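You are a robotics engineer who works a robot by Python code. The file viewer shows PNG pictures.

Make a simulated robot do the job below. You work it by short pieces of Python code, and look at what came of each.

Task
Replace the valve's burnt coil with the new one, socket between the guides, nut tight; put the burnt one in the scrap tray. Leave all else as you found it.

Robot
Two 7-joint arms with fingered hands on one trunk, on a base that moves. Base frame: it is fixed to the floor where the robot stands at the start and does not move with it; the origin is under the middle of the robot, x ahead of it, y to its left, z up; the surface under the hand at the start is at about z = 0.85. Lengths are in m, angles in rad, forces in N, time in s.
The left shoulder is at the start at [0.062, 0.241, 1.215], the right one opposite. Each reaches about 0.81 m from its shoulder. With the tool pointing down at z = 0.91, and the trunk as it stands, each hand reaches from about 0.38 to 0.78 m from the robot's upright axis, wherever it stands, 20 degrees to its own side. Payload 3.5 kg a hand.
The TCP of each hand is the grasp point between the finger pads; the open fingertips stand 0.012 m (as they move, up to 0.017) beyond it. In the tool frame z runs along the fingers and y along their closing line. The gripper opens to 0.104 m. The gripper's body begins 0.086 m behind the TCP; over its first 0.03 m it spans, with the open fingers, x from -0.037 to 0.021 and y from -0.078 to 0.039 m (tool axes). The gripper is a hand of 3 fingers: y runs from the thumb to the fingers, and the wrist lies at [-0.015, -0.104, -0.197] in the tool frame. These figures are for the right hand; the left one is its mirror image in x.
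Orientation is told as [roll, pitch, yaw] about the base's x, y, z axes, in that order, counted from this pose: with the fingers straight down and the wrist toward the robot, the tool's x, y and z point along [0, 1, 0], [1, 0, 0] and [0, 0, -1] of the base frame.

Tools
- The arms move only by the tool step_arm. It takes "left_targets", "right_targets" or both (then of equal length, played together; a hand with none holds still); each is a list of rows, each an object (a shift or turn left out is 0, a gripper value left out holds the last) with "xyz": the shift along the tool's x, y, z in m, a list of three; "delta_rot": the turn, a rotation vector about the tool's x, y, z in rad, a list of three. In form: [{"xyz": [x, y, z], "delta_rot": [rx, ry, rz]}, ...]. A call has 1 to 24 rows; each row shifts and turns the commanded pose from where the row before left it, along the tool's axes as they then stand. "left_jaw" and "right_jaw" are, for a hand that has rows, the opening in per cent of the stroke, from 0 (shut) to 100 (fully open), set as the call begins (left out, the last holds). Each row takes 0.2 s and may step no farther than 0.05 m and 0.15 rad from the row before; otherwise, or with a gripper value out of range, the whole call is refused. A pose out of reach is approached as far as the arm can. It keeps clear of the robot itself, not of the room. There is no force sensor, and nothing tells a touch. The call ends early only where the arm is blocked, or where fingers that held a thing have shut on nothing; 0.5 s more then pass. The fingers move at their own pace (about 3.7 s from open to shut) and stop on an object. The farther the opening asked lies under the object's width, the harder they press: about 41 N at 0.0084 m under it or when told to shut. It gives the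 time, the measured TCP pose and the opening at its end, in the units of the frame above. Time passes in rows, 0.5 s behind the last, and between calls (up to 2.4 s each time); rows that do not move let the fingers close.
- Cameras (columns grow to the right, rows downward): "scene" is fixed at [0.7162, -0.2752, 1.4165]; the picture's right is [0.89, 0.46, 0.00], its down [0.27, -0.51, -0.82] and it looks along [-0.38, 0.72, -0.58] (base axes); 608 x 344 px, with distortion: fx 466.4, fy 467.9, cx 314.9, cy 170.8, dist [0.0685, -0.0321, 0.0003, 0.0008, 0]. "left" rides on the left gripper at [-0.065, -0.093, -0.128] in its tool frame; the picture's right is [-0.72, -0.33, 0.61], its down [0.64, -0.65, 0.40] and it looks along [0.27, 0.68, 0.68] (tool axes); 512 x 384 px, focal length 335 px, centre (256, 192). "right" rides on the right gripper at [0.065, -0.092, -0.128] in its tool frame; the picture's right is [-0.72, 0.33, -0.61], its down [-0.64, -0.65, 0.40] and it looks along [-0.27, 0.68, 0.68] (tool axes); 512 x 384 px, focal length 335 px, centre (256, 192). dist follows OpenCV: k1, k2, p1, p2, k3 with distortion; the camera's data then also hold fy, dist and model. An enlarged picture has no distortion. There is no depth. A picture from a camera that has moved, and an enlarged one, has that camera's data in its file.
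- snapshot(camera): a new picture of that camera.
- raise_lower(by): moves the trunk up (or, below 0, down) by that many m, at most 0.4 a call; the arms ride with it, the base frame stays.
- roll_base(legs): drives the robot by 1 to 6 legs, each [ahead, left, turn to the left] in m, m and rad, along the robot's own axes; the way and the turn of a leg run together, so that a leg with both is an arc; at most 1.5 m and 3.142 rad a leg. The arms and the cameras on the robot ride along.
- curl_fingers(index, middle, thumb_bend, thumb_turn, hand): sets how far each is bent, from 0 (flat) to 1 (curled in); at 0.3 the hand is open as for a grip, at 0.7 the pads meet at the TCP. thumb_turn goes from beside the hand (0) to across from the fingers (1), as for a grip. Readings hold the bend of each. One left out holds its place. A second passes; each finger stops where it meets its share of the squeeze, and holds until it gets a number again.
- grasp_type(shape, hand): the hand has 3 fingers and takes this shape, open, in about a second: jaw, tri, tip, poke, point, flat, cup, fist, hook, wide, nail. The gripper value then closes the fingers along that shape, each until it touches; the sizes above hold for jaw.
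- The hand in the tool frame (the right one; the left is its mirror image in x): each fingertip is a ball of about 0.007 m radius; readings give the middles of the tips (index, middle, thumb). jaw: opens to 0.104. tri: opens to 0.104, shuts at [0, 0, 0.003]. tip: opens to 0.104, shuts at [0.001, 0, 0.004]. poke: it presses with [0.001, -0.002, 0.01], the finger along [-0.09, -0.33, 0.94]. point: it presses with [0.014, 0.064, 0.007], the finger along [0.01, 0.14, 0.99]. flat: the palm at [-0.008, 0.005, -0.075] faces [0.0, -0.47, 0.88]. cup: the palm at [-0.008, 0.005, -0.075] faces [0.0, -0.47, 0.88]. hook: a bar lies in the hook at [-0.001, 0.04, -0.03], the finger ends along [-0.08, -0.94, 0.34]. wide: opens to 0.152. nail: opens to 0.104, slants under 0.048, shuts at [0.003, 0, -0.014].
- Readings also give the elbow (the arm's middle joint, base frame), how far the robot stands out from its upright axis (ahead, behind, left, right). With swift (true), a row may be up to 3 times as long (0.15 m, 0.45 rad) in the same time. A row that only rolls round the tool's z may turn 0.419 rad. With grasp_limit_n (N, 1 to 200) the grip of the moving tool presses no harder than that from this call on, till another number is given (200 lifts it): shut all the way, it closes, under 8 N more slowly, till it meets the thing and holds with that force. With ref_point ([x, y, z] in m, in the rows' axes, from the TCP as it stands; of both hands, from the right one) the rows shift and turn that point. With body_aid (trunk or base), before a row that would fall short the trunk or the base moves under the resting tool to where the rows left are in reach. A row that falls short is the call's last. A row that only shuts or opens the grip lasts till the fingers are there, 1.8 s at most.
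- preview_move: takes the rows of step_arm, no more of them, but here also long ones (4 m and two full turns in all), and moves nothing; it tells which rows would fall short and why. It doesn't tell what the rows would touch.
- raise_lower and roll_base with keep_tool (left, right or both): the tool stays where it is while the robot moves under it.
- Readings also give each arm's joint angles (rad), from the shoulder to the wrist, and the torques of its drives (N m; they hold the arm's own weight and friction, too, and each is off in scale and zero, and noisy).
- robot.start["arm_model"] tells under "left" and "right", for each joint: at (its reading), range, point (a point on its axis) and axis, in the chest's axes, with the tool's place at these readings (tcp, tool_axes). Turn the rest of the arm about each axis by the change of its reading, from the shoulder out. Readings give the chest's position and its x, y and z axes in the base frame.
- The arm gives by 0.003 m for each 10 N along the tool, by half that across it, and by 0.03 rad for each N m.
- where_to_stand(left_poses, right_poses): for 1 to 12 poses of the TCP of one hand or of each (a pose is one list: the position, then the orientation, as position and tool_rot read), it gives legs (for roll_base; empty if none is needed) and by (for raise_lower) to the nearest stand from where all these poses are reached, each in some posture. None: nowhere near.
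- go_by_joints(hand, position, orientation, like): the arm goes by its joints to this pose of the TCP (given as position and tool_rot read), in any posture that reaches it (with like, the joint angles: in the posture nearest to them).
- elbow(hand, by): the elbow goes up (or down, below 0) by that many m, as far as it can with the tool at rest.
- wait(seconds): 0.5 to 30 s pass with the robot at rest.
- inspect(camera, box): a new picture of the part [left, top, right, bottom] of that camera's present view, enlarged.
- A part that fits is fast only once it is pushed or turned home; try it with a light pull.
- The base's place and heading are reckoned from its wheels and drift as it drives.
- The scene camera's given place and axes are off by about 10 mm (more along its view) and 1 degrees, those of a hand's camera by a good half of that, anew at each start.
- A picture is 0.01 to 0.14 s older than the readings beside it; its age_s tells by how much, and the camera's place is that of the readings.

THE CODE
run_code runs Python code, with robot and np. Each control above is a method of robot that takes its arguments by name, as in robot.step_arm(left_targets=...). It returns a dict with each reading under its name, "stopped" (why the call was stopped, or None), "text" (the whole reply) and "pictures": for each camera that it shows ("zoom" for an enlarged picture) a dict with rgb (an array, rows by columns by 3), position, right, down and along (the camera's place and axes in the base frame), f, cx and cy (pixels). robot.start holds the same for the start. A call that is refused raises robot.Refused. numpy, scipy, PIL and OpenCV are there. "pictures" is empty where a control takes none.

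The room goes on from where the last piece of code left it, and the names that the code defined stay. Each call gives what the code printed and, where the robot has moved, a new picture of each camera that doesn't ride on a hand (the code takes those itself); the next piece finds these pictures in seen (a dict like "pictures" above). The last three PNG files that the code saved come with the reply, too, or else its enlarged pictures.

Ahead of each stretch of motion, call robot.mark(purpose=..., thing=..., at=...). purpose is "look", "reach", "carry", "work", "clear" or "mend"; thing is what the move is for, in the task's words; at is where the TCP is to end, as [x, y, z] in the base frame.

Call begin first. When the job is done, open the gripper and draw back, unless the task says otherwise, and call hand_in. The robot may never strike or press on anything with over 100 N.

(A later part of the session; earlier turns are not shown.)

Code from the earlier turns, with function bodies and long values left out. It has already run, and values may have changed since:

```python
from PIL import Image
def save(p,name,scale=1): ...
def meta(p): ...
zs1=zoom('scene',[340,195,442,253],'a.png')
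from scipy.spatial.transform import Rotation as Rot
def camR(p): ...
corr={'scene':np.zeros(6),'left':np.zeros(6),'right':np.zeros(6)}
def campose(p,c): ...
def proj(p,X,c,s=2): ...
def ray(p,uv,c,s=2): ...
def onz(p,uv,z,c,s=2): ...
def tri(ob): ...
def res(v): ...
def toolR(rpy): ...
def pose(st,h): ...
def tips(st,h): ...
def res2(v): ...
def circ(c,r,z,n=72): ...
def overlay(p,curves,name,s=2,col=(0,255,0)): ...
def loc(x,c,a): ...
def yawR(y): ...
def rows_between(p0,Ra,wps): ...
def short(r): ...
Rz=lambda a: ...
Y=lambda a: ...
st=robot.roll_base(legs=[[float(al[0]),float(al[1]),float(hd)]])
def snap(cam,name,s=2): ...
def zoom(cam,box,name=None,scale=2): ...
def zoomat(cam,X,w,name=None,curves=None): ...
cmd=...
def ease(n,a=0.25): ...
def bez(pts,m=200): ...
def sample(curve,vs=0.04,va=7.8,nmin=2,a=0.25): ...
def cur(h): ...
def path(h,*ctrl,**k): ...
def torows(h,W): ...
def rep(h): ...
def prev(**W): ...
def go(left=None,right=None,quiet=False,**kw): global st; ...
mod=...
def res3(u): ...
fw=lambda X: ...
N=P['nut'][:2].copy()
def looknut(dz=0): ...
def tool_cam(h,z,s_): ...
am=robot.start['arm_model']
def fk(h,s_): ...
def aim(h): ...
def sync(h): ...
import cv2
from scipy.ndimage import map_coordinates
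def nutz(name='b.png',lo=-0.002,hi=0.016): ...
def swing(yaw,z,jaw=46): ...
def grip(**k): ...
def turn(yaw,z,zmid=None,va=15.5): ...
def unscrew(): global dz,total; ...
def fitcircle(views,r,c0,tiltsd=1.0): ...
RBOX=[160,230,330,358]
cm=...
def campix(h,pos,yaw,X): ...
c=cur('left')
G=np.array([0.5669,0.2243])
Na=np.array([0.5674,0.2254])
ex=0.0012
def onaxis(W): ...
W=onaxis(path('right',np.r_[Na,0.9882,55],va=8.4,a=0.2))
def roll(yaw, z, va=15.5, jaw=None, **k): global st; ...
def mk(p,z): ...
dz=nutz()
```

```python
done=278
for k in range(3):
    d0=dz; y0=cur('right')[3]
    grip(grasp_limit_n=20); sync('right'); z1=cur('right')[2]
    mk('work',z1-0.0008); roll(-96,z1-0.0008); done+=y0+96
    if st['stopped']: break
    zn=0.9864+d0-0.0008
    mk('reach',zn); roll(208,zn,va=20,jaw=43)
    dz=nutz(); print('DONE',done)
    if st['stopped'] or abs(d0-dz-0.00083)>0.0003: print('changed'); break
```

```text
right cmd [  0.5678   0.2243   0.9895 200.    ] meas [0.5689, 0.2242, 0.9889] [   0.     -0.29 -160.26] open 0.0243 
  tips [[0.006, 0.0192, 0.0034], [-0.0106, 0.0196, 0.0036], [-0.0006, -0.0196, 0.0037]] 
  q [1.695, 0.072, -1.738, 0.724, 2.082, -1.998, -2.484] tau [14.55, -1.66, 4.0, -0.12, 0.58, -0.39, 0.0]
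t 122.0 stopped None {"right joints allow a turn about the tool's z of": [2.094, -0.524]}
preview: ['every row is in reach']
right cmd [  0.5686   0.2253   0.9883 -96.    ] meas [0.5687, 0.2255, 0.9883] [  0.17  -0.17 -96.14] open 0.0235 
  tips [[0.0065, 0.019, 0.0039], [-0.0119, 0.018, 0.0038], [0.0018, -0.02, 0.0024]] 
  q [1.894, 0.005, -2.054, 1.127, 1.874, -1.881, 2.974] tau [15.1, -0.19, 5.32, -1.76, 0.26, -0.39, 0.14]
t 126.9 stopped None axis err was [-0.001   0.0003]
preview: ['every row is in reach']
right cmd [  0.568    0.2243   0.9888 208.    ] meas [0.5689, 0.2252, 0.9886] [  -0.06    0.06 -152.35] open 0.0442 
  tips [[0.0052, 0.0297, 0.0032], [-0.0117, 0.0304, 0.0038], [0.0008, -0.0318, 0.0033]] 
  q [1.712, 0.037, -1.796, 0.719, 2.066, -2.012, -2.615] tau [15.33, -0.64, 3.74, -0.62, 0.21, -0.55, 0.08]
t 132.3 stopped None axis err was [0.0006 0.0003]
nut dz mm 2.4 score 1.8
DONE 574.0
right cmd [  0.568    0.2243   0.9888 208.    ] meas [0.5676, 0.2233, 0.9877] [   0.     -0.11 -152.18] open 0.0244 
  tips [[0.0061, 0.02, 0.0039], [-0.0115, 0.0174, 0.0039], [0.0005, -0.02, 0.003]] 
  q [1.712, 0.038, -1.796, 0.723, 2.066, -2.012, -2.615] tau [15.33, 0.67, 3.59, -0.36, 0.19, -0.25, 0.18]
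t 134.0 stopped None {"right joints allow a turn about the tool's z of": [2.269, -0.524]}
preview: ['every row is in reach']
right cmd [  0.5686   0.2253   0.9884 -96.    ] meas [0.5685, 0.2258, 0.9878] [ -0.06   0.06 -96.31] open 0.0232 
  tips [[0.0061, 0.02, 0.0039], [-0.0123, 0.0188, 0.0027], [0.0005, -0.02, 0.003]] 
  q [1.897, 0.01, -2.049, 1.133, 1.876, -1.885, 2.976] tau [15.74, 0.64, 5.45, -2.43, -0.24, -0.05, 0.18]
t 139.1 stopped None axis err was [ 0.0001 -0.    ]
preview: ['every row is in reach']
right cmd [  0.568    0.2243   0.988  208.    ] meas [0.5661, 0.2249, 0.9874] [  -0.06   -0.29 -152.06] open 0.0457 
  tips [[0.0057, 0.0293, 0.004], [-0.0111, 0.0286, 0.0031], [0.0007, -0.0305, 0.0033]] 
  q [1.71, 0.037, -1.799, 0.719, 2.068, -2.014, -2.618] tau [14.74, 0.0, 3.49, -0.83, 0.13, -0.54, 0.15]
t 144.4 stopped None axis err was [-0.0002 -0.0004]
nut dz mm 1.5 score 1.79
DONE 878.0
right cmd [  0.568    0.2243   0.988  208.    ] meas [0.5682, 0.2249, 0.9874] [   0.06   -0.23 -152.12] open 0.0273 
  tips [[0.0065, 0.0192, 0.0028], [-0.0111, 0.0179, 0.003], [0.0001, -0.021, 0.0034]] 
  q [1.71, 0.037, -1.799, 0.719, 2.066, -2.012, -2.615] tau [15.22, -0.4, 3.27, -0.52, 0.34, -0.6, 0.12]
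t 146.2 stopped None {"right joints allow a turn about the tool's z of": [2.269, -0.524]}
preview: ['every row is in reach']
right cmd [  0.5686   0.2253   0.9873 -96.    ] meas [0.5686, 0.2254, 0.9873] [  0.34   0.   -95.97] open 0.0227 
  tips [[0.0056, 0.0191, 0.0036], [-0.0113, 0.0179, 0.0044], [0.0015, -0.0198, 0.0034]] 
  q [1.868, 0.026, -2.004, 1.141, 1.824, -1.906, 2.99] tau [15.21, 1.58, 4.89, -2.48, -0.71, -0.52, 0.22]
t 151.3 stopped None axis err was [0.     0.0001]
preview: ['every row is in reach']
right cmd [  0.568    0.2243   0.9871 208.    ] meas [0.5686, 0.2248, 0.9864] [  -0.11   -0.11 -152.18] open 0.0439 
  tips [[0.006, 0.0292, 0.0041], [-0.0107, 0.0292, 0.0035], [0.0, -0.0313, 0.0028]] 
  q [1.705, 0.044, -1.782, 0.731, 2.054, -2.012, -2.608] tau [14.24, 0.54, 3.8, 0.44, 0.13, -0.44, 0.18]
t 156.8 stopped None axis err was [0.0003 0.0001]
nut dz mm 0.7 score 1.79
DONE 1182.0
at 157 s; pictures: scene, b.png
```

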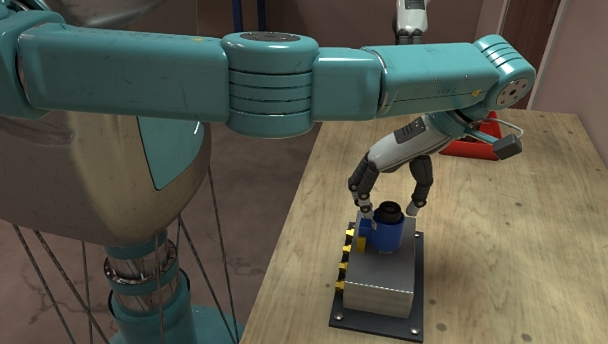

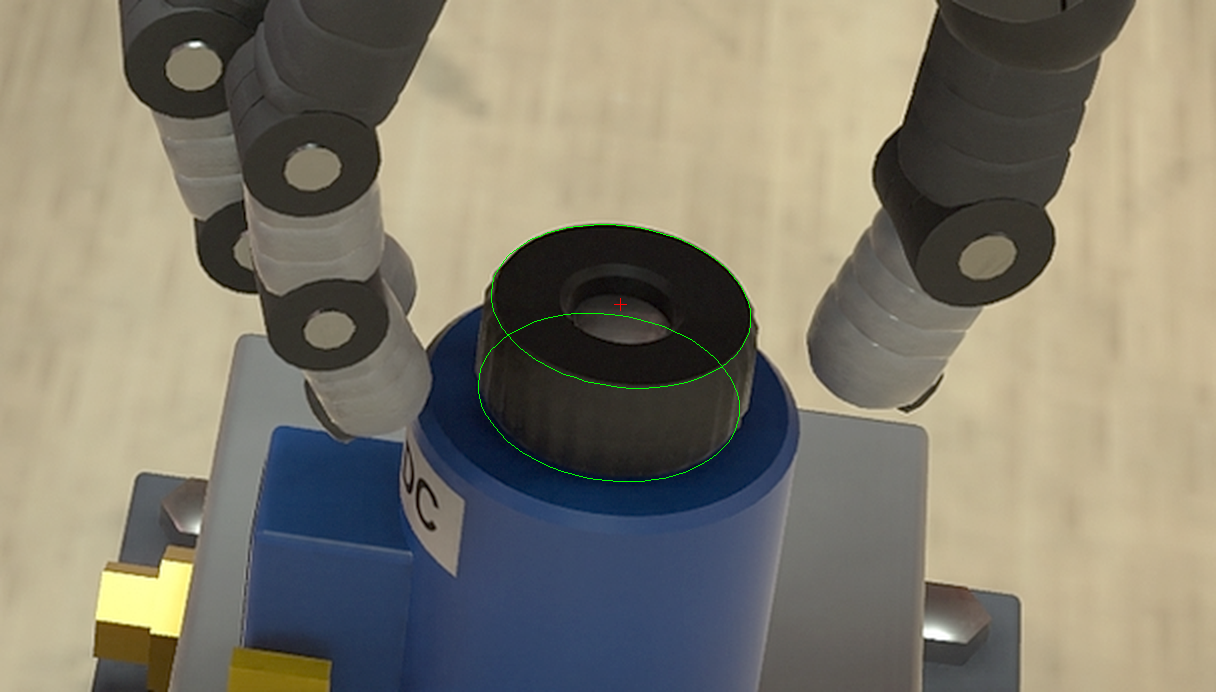

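```python
grip(grasp_limit_n=200); sync('right'); z1=cur('right')[2]; print(z1)
def bright(z,name,g=0.5):
    im=Image.fromarray(np.asarray(z['rgb']).astype(np.uint8)); im=im.resize((im.width*2,im.height*2),Image.LANCZOS).point(lambda x:int(255*(x/255)**g)); im.save(name)
KBOX=[205,225,305,300]
t0=zoom('right',KBOX); bright(t0,'a.png')
mk('work',z1-0.0007); roll(-25,z1-0.0006)
t1=zoom('right',KBOX); bright(t1,'b.png')
l8=zoomat('left',np.r_[N,.98],86,'c.png',mod(N,0)+cm(N,.974))
```

```text
right cmd [  0.568    0.2243   0.9871 208.    ] meas [0.5689, 0.2243, 0.9862] [   0.     -0.17 -152.35] open 0.0253 
  tips [[0.0051, 0.0192, 0.0046], [-0.0115, 0.019, 0.0046], [-0.0001, -0.0226, 0.0028]] 
  q [1.703, 0.044, -1.782, 0.726, 2.053, -2.014, -2.608] tau [15.5, -0.39, 4.02, -0.63, 0.07, -0.03, 0.13]
t 158.2 stopped None {"right joints allow a turn about the tool's z of": [2.269, -0.524]}
0.9868333333333333
preview: ['every row is in reach']
right cmd [  0.5679   0.2265   0.9862 -25.    ] meas [0.5692, 0.2274, 0.9851] [  0.69  -0.11 -25.21] open 0.0189 
  tips [[0.0062, 0.0184, 0.0038], [-0.0138, 0.0184, 0.0045], [0.005, -0.0176, 0.0022]] 
  q [1.913, 0.319, -1.934, 1.84, 1.187, -1.634, 2.269] tau [11.34, -1.57, 6.29, 0.73, 0.77, -0.12, -0.03]
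t 162.3 stopped None axis err was [-0.0007  0.0004]
at 162 s; pictures: scene, a.png, b.png, c.png
```

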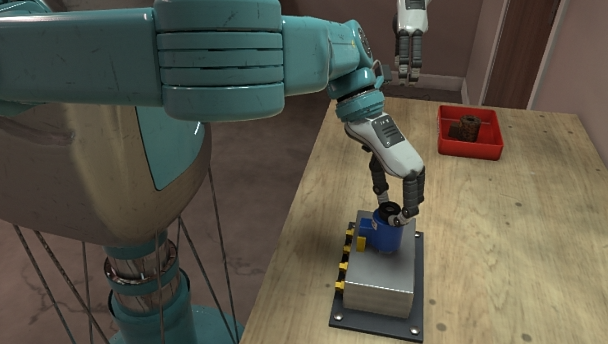

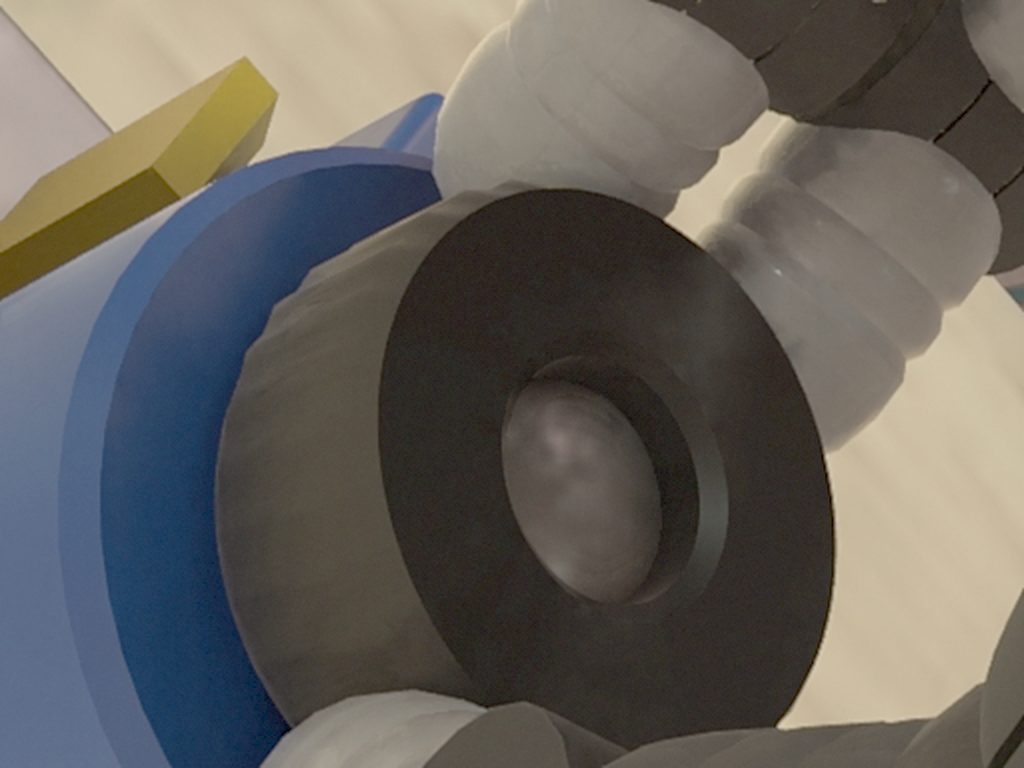

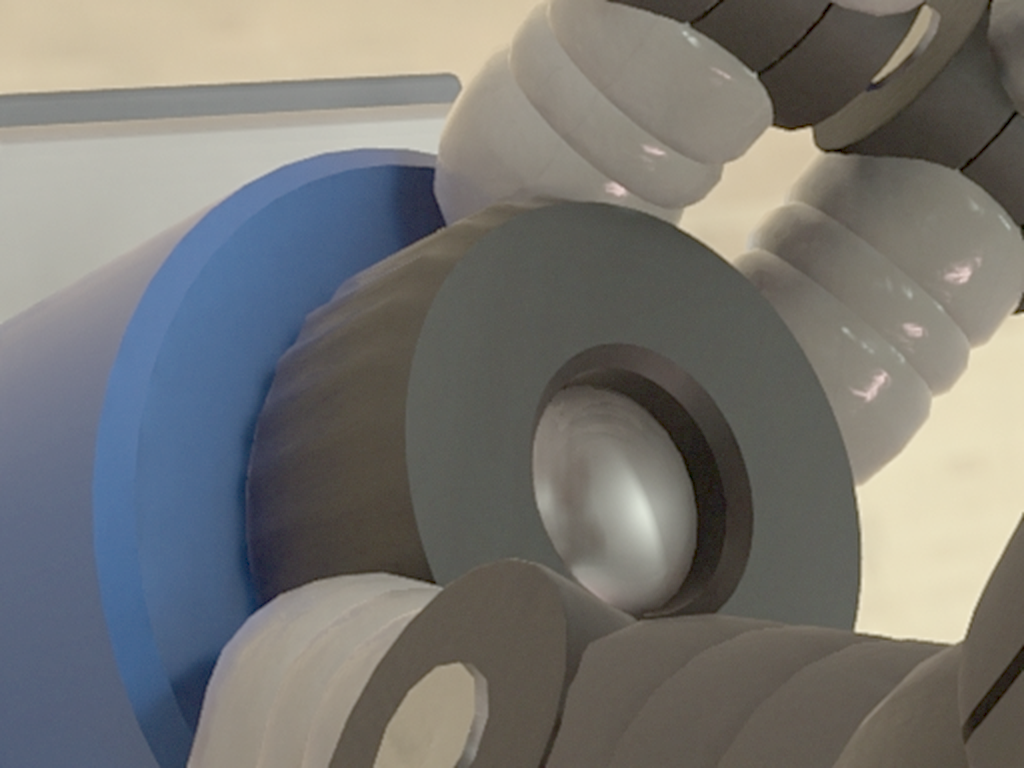

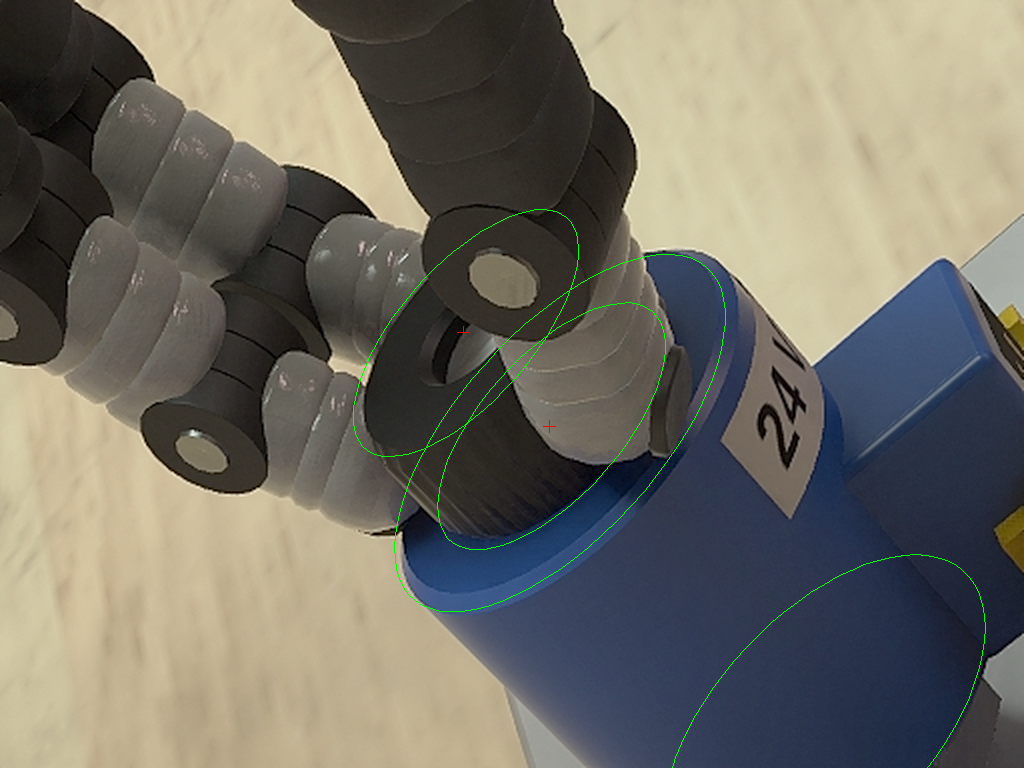

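```python
roll(-62,z1-0.0005,va=5)
t2=zoom('right',KBOX); bright(t2,'a.png')
SB=[338,182,440,240]; sA=zoom('scene',SB); bright(sA,'b.png')
l9=zoomat('left',np.r_[N,.98],86); bright(l9,'c.png')
```

```text
preview: ['every row is in reach']
right cmd [  0.5685   0.226    0.9863 -62.    ] meas [0.5723, 0.2274, 0.9864] [  0.86   0.23 -61.88] open 0.0193 
  tips [[0.0055, 0.0157, 0.0037], [-0.0129, 0.0187, 0.0039], [-0.0033, -0.0186, 0.0031]] 
  q [1.864, 0.15, -1.909, 1.492, 1.468, -1.845, 2.662] tau [11.49, -0.66, 5.99, 1.31, 2.3, -1.08, -0.18]
t 164.6 stopped None axis err was [ 0.0006 -0.0006]
at 165 s; pictures: scene, a.png, b.png, c.png
```

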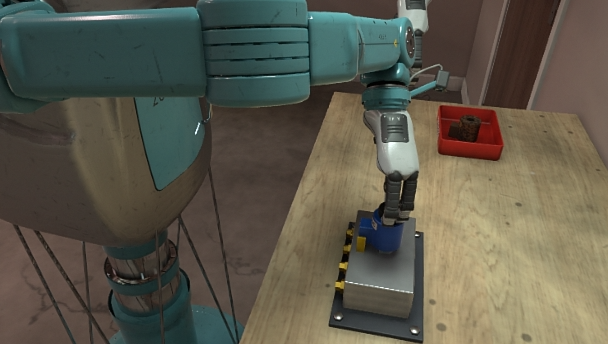

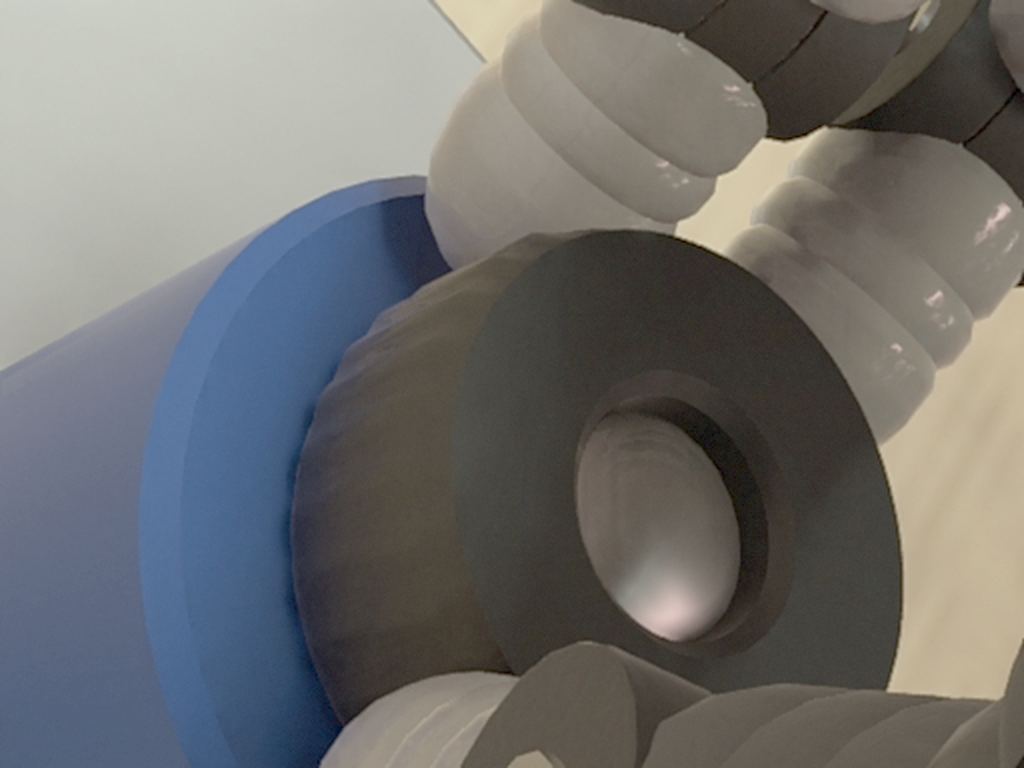

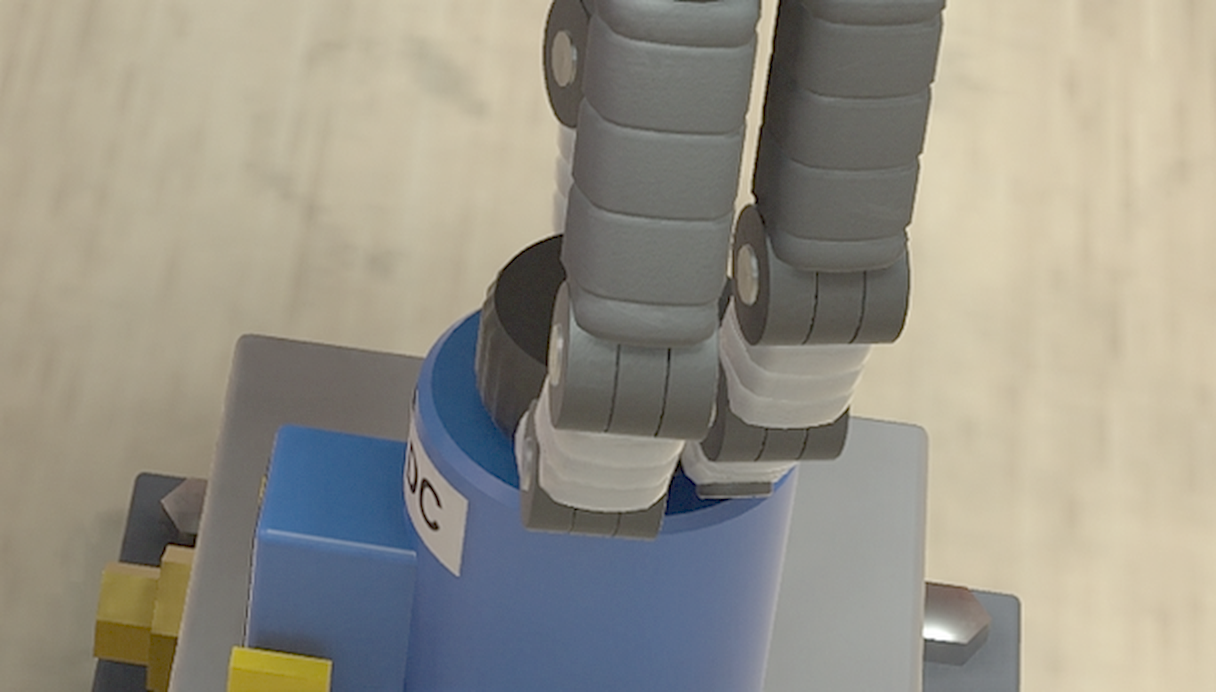

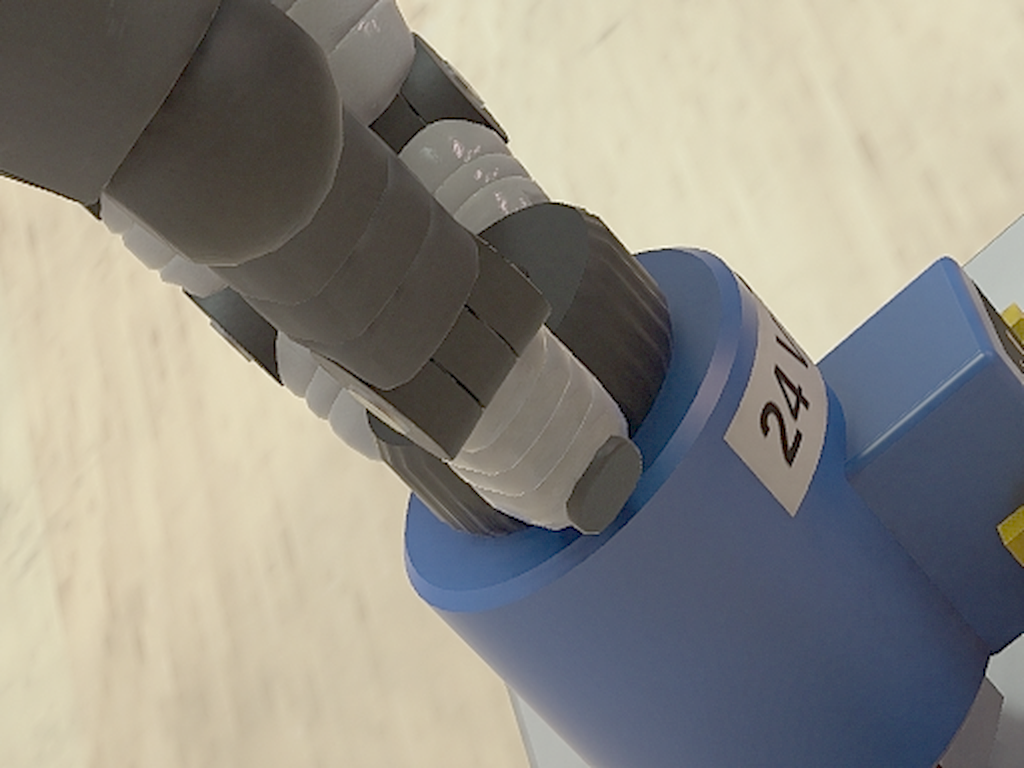

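```python
LB2=None
p_=robot.snapshot(camera='left')['pictures']['left']; u_,v_=proj(p_,np.r_[N,.98],corr['left'],1); LB2=[u_-43,v_-32,u_+43,v_+32]
lA=zoom('left',LB2)
roll(-79,z1-0.0005,va=4)
t3=zoom('right',KBOX); bright(t3,'a.png')
sB=zoom('scene',SB); bright(sB,'b.png')
lB=zoom('left',LB2); bright(lB,'c.png')
```

```text
preview: ['every row is in reach']
right cmd [  0.5686   0.2256   0.9863 -79.    ] meas [0.5736, 0.2255, 0.9859] [  0.69   0.46 -78.95] open 0.0181 
  tips [[0.0075, 0.0137, 0.0027], [-0.012, 0.0196, 0.0024], [0.0052, -0.0187, 0.0022]] 
  q [1.881, 0.077, -1.979, 1.312, 1.663, -1.855, 2.826] tau [11.5, -2.73, 6.82, 1.78, 2.87, -1.25, -0.4]
t 166.2 stopped None axis err was [-0.0004  0.0003]
at 166 s; pictures: scene, a.png, b.png, c.png
```

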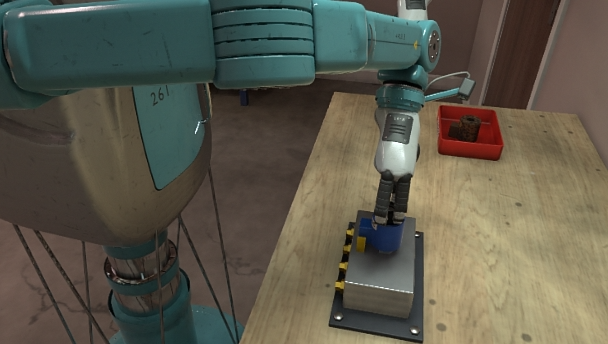

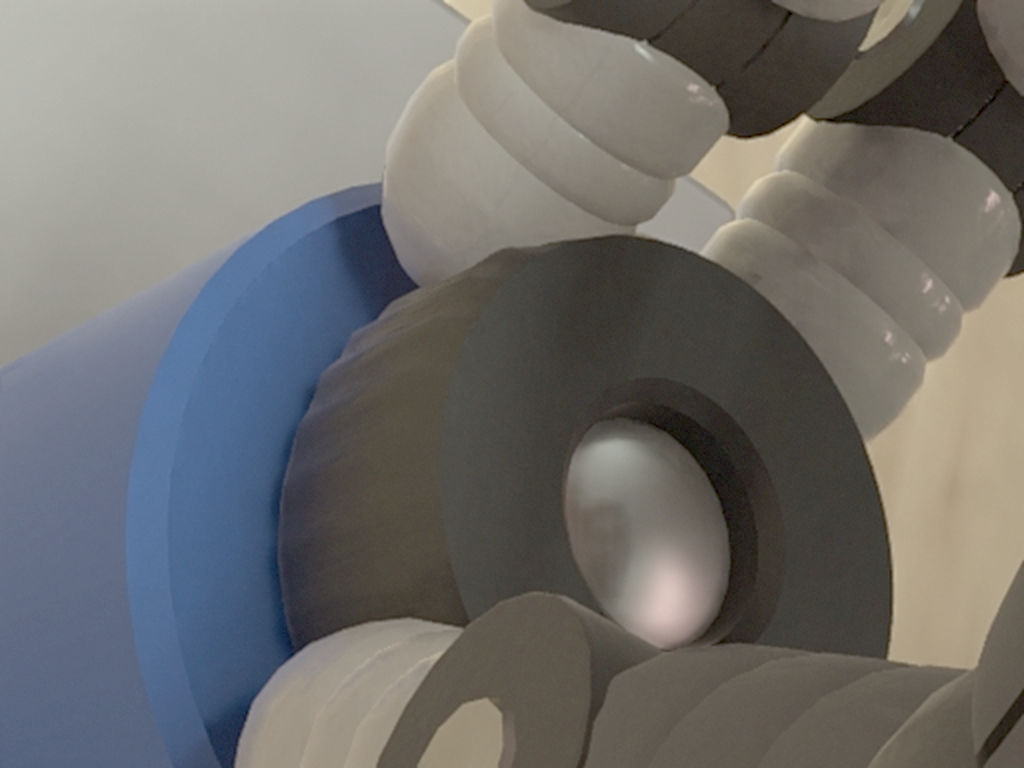

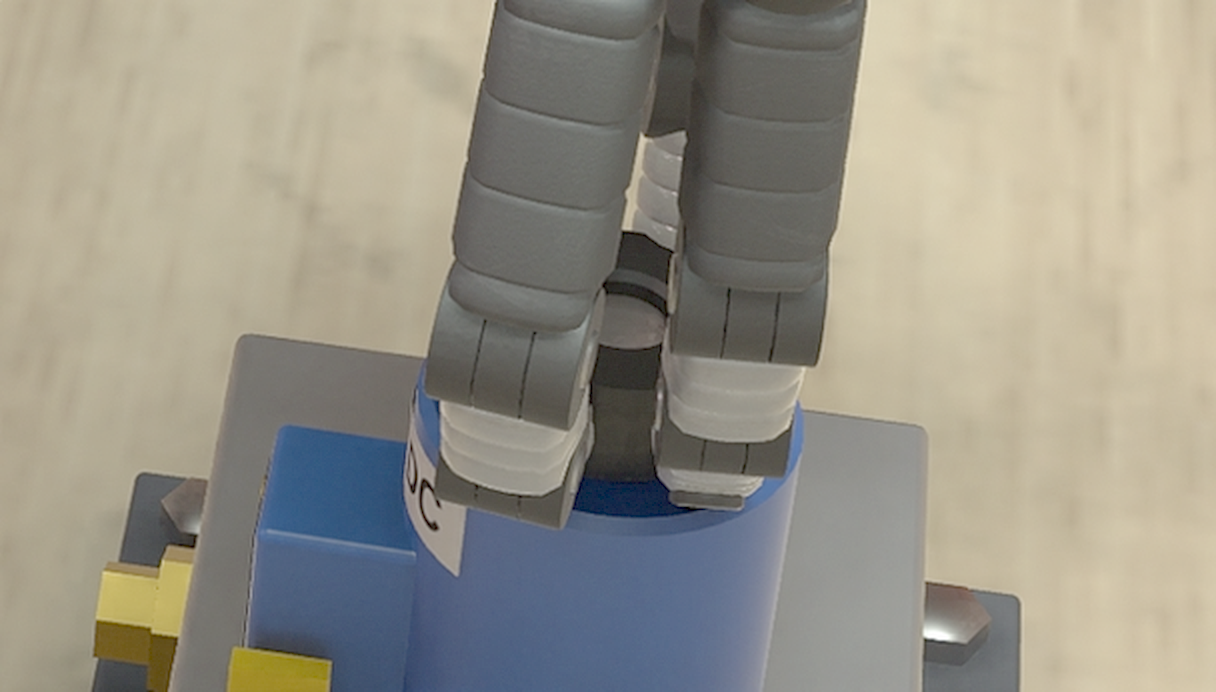

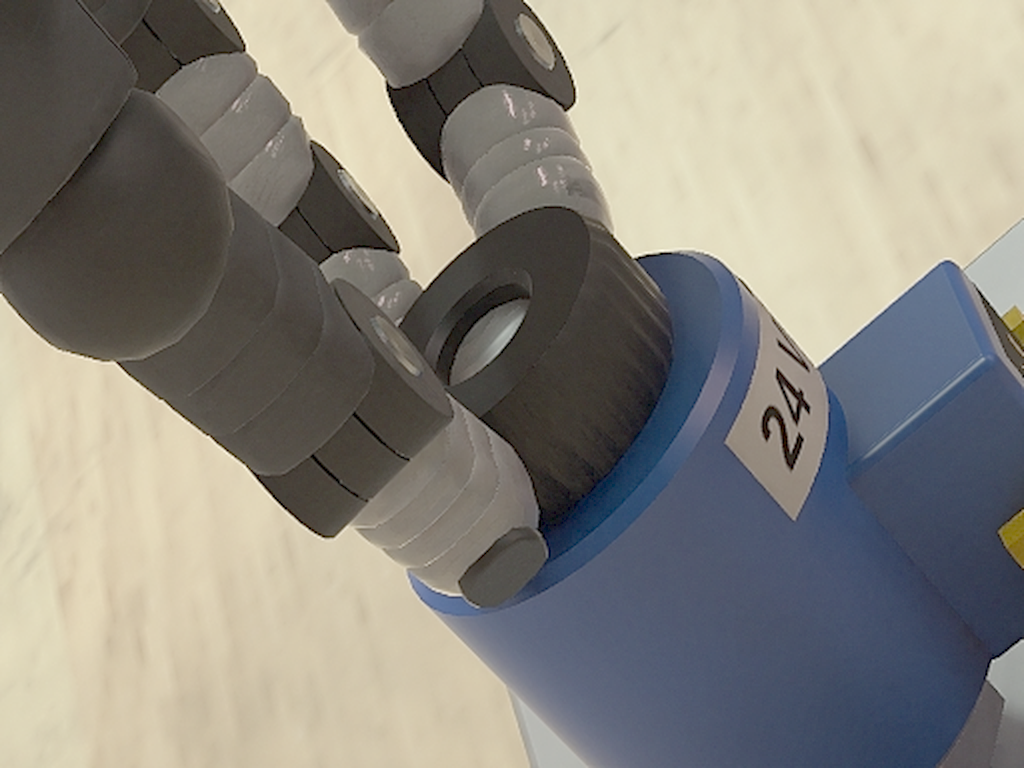

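```python
def jac(h,s_):
    m=am[h]; R=np.eye(3); t=np.zeros(3); A=[];Pp=[]
    for q,q0,pt,ax in zip(s_[h+'_joint angles'],m['at'],m['point'],m['axis']):
        ax=np.array(ax)/np.linalg.norm(ax); pt=np.array(pt); A.append(R@ax); Pp.append(R@pt+t)
        Rj=Rot.from_rotvec(ax*(q-q0)).as_matrix(); t=t+R@(pt-Rj@pt); R=R@Rj
    Rt=R@np.array(m['tool_axes']).T; tcp=R@np.array(m['tcp'])+t+Rt@np.array([-0.004,0,0.003])
    return np.array([np.r_[Rt.T@np.cross(a,tcp-p),Rt.T@a] for a,p in zip(A,Pp)])
J=jac('right',st); print(J)
d=np.array(st['right_joint torques'])-np.array([13.6,0.2,4.6,-1.2,-0.2,-0.42,0.13])
w=1/np.array([.8,.8,.5,.5,.2,.2,.06]); Jr=J[:,[0,1,2,5]]*w[:,None]
print('applied by hand Fx Fy Fz Mz',np.linalg.lstsq(Jr,d*w,rcond=None)[0],np.sqrt(np.diag(np.linalg.inv(Jr.T@Jr))))
def unwrap(z,c,a0,a1,zs=(0.976,0.9865),r=0.0155,step=0.25):
    g=np.asarray(z['rgb']).astype(np.float32).mean(2); A=np.radians(np.arange(a0,a1,step)); Z=np.linspace(zs[1],zs[0],60)
    AA,ZZ=np.meshgrid(A,Z); X=np.c_[c[0]+r*np.cos(AA.ravel()),c[1]+r*np.sin(AA.ravel()),ZZ.ravel()]
    uv=proj(z,X,corr[z['cam']],1); return map_coordinates(g,[uv[:,1]-.5,uv[:,0]-.5],order=1).reshape(AA.shape)
import matplotlib; matplotlib.use('Agg'); import matplotlib.pyplot as plt
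fig,ax=plt.subplots(4,1,figsize=(12,9))
for z,uv,lab in ((t1,(642,482),'-25'),(t2,(686,512),'-62'),(t3,(675,519),'-79')):
    c=onz(z,uv,.9881,corr['right'])[:2]; U=unwrap(z,c,-30,130); pr=np.log(U.mean(0)); pr-=cv2.GaussianBlur(pr[None],(0,0),24)[0]
    ax[0].plot(np.arange(-30,130,.25),pr,label=lab)
ax[0].legend(); ax[0].set_ylim(-.2,.2)
c=onz(lB,(480,333),.9881,corr['left'])[:2]
for i,(z,lab) in enumerate(((lA,'-62'),(lB,'-79'))):
    U=unwrap(z,c,40,200); pr=np.log(U.mean(0)); pr-=cv2.GaussianBlur(pr[None],(0,0),24)[0]
    ax[1].plot(np.arange(40,200,.25),pr,label=lab); ax[2+i].imshow(U,vmin=0,vmax=35,cmap='gray',extent=[40,200,0,14],aspect='auto')
ax[1].legend(); ax[1].set_ylim(-.3,.3); fig.savefig('a.png')
```

```text
[[ 0.2378 -0.027  -0.4344  0.101   0.9948 -0.0065]
 [ 0.1672  0.3693 -0.026   0.1789 -0.0118  0.9838]
 [-0.0366 -0.3112 -0.1602  0.9835 -0.0236 -0.1791]
 [-0.2355 -0.0604  0.071  -0.1741 -0.3861 -0.9058]
 [-0.2137 -0.056   0.0412  0.2979 -0.8974  0.3252]
 [ 0.0692 -0.1925  0.0965  0.9506  0.2479 -0.1868]
 [ 0.0371  0.0089 -0.0067 -0.      0.6018  0.7986]]
applied by hand Fx Fy Fz Mz [-14.2735  -2.7411  -3.6882   0.0086] [0.787  0.8359 1.3016 0.0803]
Traceback (most recent call last):
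  File "code46", line 17, in <module>
    import matplotlib; matplotlib.use('Agg'); import matplotlib.pyplot as plt
    ^^^^^^^^^^^^^^^^^
ModuleNotFoundError: No module named 'matplotlib'
at 166 s; pictures: none, as the robot has not moved
```

```python
def strip(U):
    L=np.log(U+2); L=L-cv2.GaussianBlur(L,(0,0),sigmaX=24,sigmaY=1); L=cv2.GaussianBlur(L,(0,0),sigmaX=1,sigmaY=6)
    return np.clip(128+L*700,0,255).astype(np.uint8)
def phase(U,a0,lo,hi,n):
    A=a0+np.arange(U.shape[1])*.25; pr=np.log(U.mean(0)); pr=pr-cv2.GaussianBlur(pr[None],(0,0),24)[0]; m=(A>=lo)&(A<hi)
    c=(pr[m]*np.hanning(m.sum())*np.exp(1j*np.radians(A[m])*n)).sum()/m.sum(); return round(abs(c),4),round((np.degrees(np.angle(c))/n)%(360/n),1)
S=[]
for z,uv,lab in ((t1,(642,482),'-25'),(t2,(686,512),'-62'),(t3,(675,519),'-79')):
    c=onz(z,uv,.9881,corr['right'])[:2]; U=unwrap(z,c,-30,150); S+= [strip(U),np.zeros((6,720),np.uint8)]
    print(lab,[(n,phase(U,-30,20,80,n)) for n in (24,30,32,36,40,48)])
c=onz(lB,(480,333),.9881,corr['left'])[:2]; cLn=c
for z in (lA,lB):
    U=unwrap(z,c,30,210); S+=[strip(U),np.zeros((6,720),np.uint8)]; print([(n,phase(U,30,145,195,n)) for n in (24,30,32,36,40,48)])
Image.fromarray(np.vstack(S)).resize((1440,660)).save('a.png')
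```

```text
-25 [(24, (np.float64(0.0208), np.float64(12.4))), (30, (np.float64(0.0141), np.float64(8.8))), (32, (np.float64(0.0102), np.float64(0.4))), (36, (np.float64(0.003), np.float64(6.5))), (40, (np.float64(0.0009), np.float64(5.3))), (48, (np.float64(0.0025), np.float64(4.6)))]
code47:6: RuntimeWarning: divide by zero encountered in log
  A=a0+np.arange(U.shape[1])*.25; pr=np.log(U.mean(0)); pr=pr-cv2.GaussianBlur(pr[None],(0,0),24)[0]; m=(A>=lo)&(A<hi)
code47:6: RuntimeWarning: invalid value encountered in subtract
  A=a0+np.arange(U.shape[1])*.25; pr=np.log(U.mean(0)); pr=pr-cv2.GaussianBlur(pr[None],(0,0),24)[0]; m=(A>=lo)&(A<hi)
-62 [(24, (np.float64(0.0079), np.float64(4.3))), (30, (np.float64(0.0101), np.float64(1.0))), (32, (np.float64(0.0076), np.float64(4.0))), (36, (np.float64(0.0017), np.float64(8.8))), (40, (np.float64(0.0009), np.float64(0.1))), (48, (np.float64(0.0016), np.float64(3.8)))]
code47:7: RuntimeWarning: invalid value encountered in multiply
  c=(pr[m]*np.hanning(m.sum())*np.exp(1j*np.radians(A[m])*n)).sum()/m.sum(); return round(abs(c),4),round((np.degrees(np.angle(c))/n)%(360/n),1)
numpy/_core/_methods.py:51: RuntimeWarning: invalid value encountered in reduce
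  return umr_sum(a, axis, dtype, out, keepdims, initial, where)
-79 [(24, (np.float64(nan), np.float64(nan))), (30, (np.float64(nan), np.float64(nan))), (32, (np.float64(nan), np.float64(nan))), (36, (np.float64(nan), np.float64(nan))), (40, (np.float64(nan), np.float64(nan))), (48, (np.float64(nan), np.float64(nan)))]
[(24, (np.float64(0.0406), np.float64(0.9))), (30, (np.float64(0.0418), np.float64(11.3))), (32, (np.float64(0.0357), np.float64(10.1))), (36, (np.float64(0.0194), np.float64(8.2))), (40, (np.float64(0.0052), np.float64(7.0))), (48, (np.float64(0.0113), np.float64(0.8)))]
[(24, (np.float64(0.0381), np.float64(1.7))), (30, (np.float64(0.0379), np.float64(12.0))), (32, (np.float64(0.032), np.float64(10.8))), (36, (np.float64(0.0167), np.float64(8.8))), (40, (np.float64(0.0038), np.float64(7.6))), (48, (np.float64(0.0105), np.float64(1.6)))]
at 166 s; pictures: a.png
```

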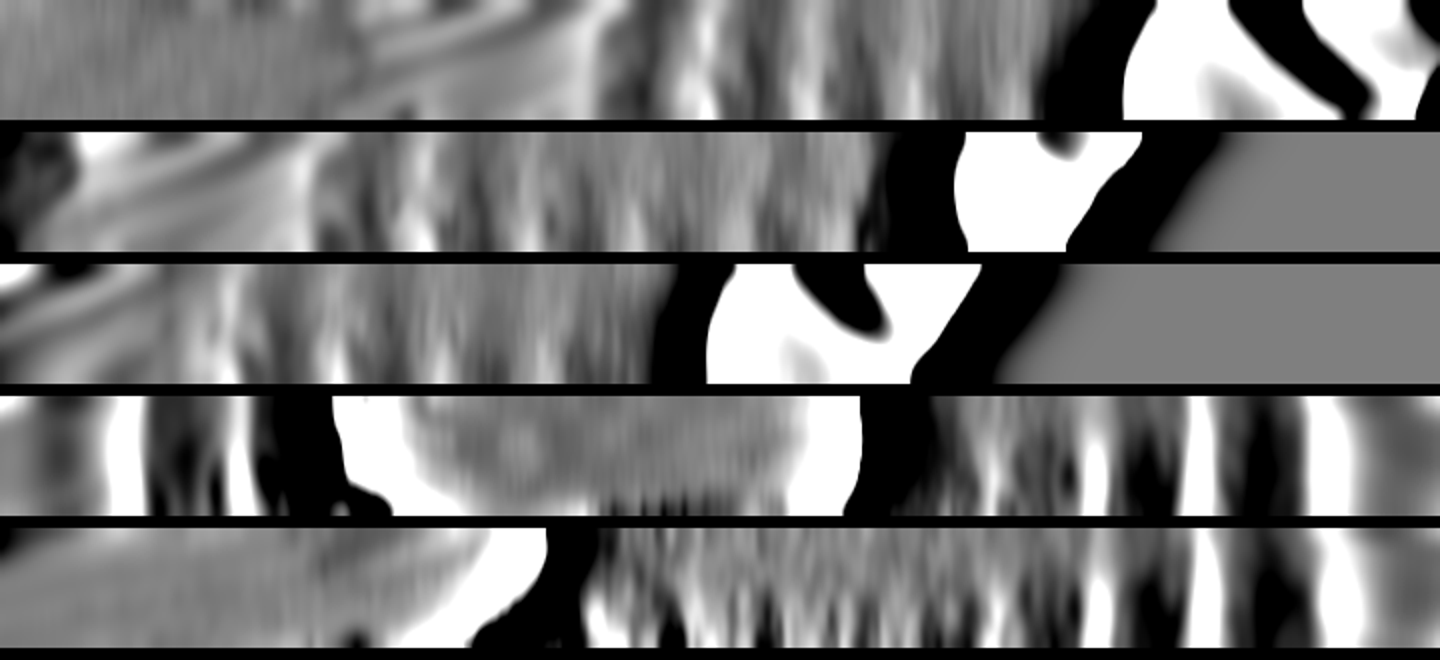

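```python
ex=0.0006
mk('reach',0.9866); roll(75,0.9868,va=20,jaw=44)
dz=nutz()
def edgez(z):
    g=cv2.GaussianBlur(np.asarray(z['rgb']).astype(np.float32).mean(2),(0,0),0.6)
    a=proj(z,circ(N,.0152,.9881,360),corr['scene'],1); top=a[a[:,1].argmin()]; out=[]
    for uu in range(int(top[0])-25,int(top[0])+26):
        m=(a[:,1]<a[:,1].mean()); aa=a[m]; o=np.argsort(aa[:,0]); v0=np.interp(uu+.5,aa[o,0],aa[o,1]); i=int(v0)
        col=g[i-5:i+7,uu]; hi=col[:2].mean(); lo=col[-2:].mean(); t=(hi+lo)/2
        j=np.argmax(col<t)
        if j>0 and hi-lo>25: out.append(v0-(i-5+j-1+(col[j-1]-t)/(col[j-1]-col[j])+.5))
    return round(float(np.median(out))/3.25,3) if out else None,len(out)
BOX1=[340,195,442,253]
f0=zoom('scene',BOX1); bright(f0,'a.png'); print('start',edgez(zs1),'now',edgez(f0))
tau_free=np.array(st['right_joint torques'])
```

```text
preview: ['every row is in reach']
right cmd [ 0.5668  0.2256  0.9868 75.    ] meas [0.5646, 0.2235, 0.9874] [ 0.06 -0.17 74.94] open 0.0463 
  tips [[0.0065, 0.0294, 0.004], [-0.012, 0.0306, 0.0038], [0.0003, -0.031, 0.0034]] 
  q [2.061, 0.691, -2.164, 1.857, 1.731, -0.518, 0.049] tau [11.93, -0.77, 6.1, -0.61, 0.04, 0.68, 0.12]
t 170.5 stopped None axis err was [-0.0006  0.    ]
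nut dz mm 0.0 score 1.44
start (0.102, 51) now (0.055, 51)
at 170 s; pictures: scene, b.png, a.png
```

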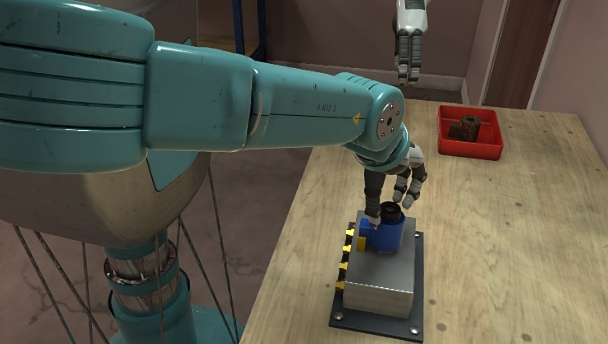

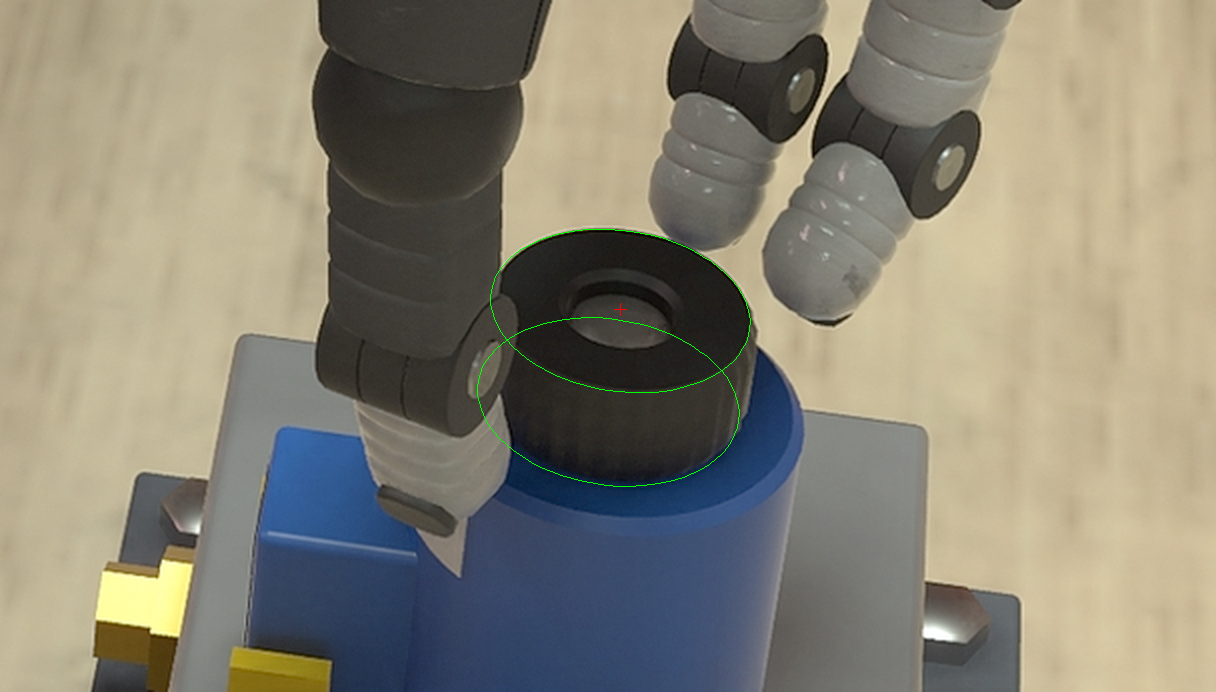

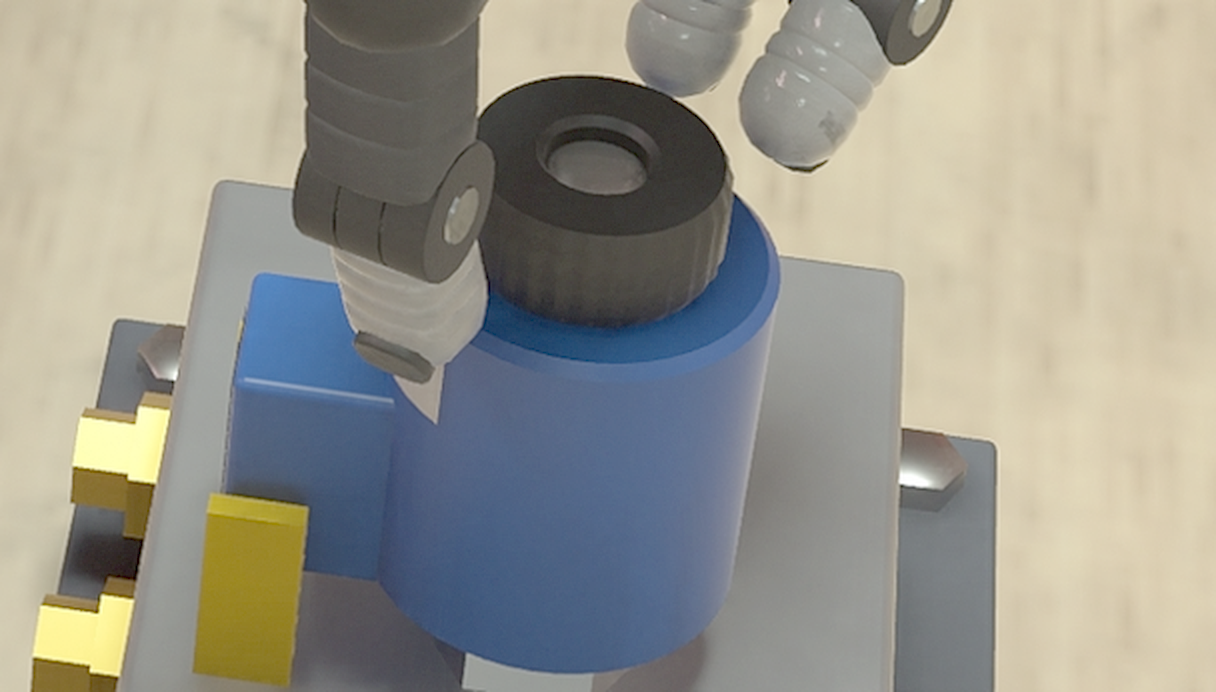

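```python
print(aim('right').mean(0),fk('right',st))
sync('right')
go(right=onaxis([np.r_[Na,0.9866,75]]),right_jaw=36)
print(aim('right').mean(0),fk('right',st))
grip(grasp_limit_n=28)
def knurl(z):
    U=unwrap(z,N,-130,-10); return phase(U,-130,-100,-35,28)
def wrench(base):
    J=jac('right',st); d=np.array(st['right_joint torques'])-base; Jr=J[:,[0,1,2,5]]*w[:,None]; return np.linalg.lstsq(Jr,d*w,rcond=None)[0]
f1=zoom('scene',BOX1); print('start',knurl(zs1),'before',knurl(f0),'gripped',knurl(f1),edgez(f1),wrench(tau_free))
sync('right'); z1=cur('right')[2]
mk('work',z1); roll(56,z1,va=4)
f2=zoom('scene',BOX1); bright(f2,'a.png'); print('after',knurl(f2),edgez(f2),wrench(tau_free))
t4=zoom('right',KBOX); bright(t4,'b.png')
```

```text
[0.5669 0.2256 0.9871] [0.5656 0.2245 0.9859]
right cmd [ 0.5668  0.2256  0.9866 75.    ] meas [0.5654, 0.2239, 0.9867] [ 0.06 -0.17 74.94] open 0.0375 
  tips [[0.0061, 0.0266, 0.0048], [-0.0118, 0.0255, 0.0039], [-0.0001, -0.0261, 0.0027]] 
  q [2.059, 0.691, -2.164, 1.855, 1.728, -0.517, 0.051] tau [12.0, -1.88, 5.91, -0.17, 0.13, 0.69, 0.15]
t 171.5 stopped None {"right joints allow a turn about the tool's z of": [0.0, -2.793]}
[0.5665 0.2252 0.9866] [0.5664 0.2245 0.9853]
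right cmd [ 0.5668  0.2256  0.9866 75.    ] meas [0.5649, 0.2241, 0.9866] [ 0.06 -0.29 74.94] open 0.024 
  tips [[0.0068, 0.018, 0.0038], [-0.0109, 0.019, 0.0039], [0.0007, -0.0199, 0.0024]] 
  q [2.059, 0.691, -2.164, 1.857, 1.728, -0.515, 0.052] tau [12.07, -0.85, 5.79, -1.64, -0.07, 0.52, 0.06]
t 172.9 stopped None {"right joints allow a turn about the tool's z of": [0.0, -2.793]}
start (np.float64(0.006), np.float64(7.0)) before (np.float64(0.0119), np.float64(8.4)) gripped (np.float64(0.014), np.float64(8.1)) (0.069, 51) [-1.6614 -0.1589  0.5053  0.0171]
preview: ['every row is in reach']
right cmd [ 0.5669  0.2257  0.9865 56.    ] meas [0.5652, 0.2261, 0.9868] [ 0.29 -0.11 55.92] open 0.0213 
  tips [[0.0094, 0.0158, 0.0037], [-0.0101, 0.0192, 0.0031], [-0.0012, -0.0193, 0.0024]] 
  q [2.065, 0.679, -2.157, 1.967, 1.222, -0.62, 0.822] tau [11.67, -0.03, 4.9, -2.24, -0.66, -0.06, 0.13]
t 174.5 stopped None axis err was [0.0004 0.    ]
after (np.float64(0.009), np.float64(8.8)) (0.028, 51) [-4.0729  2.4991  3.207   0.1831]
at 175 s; pictures: scene, a.png, b.png
```

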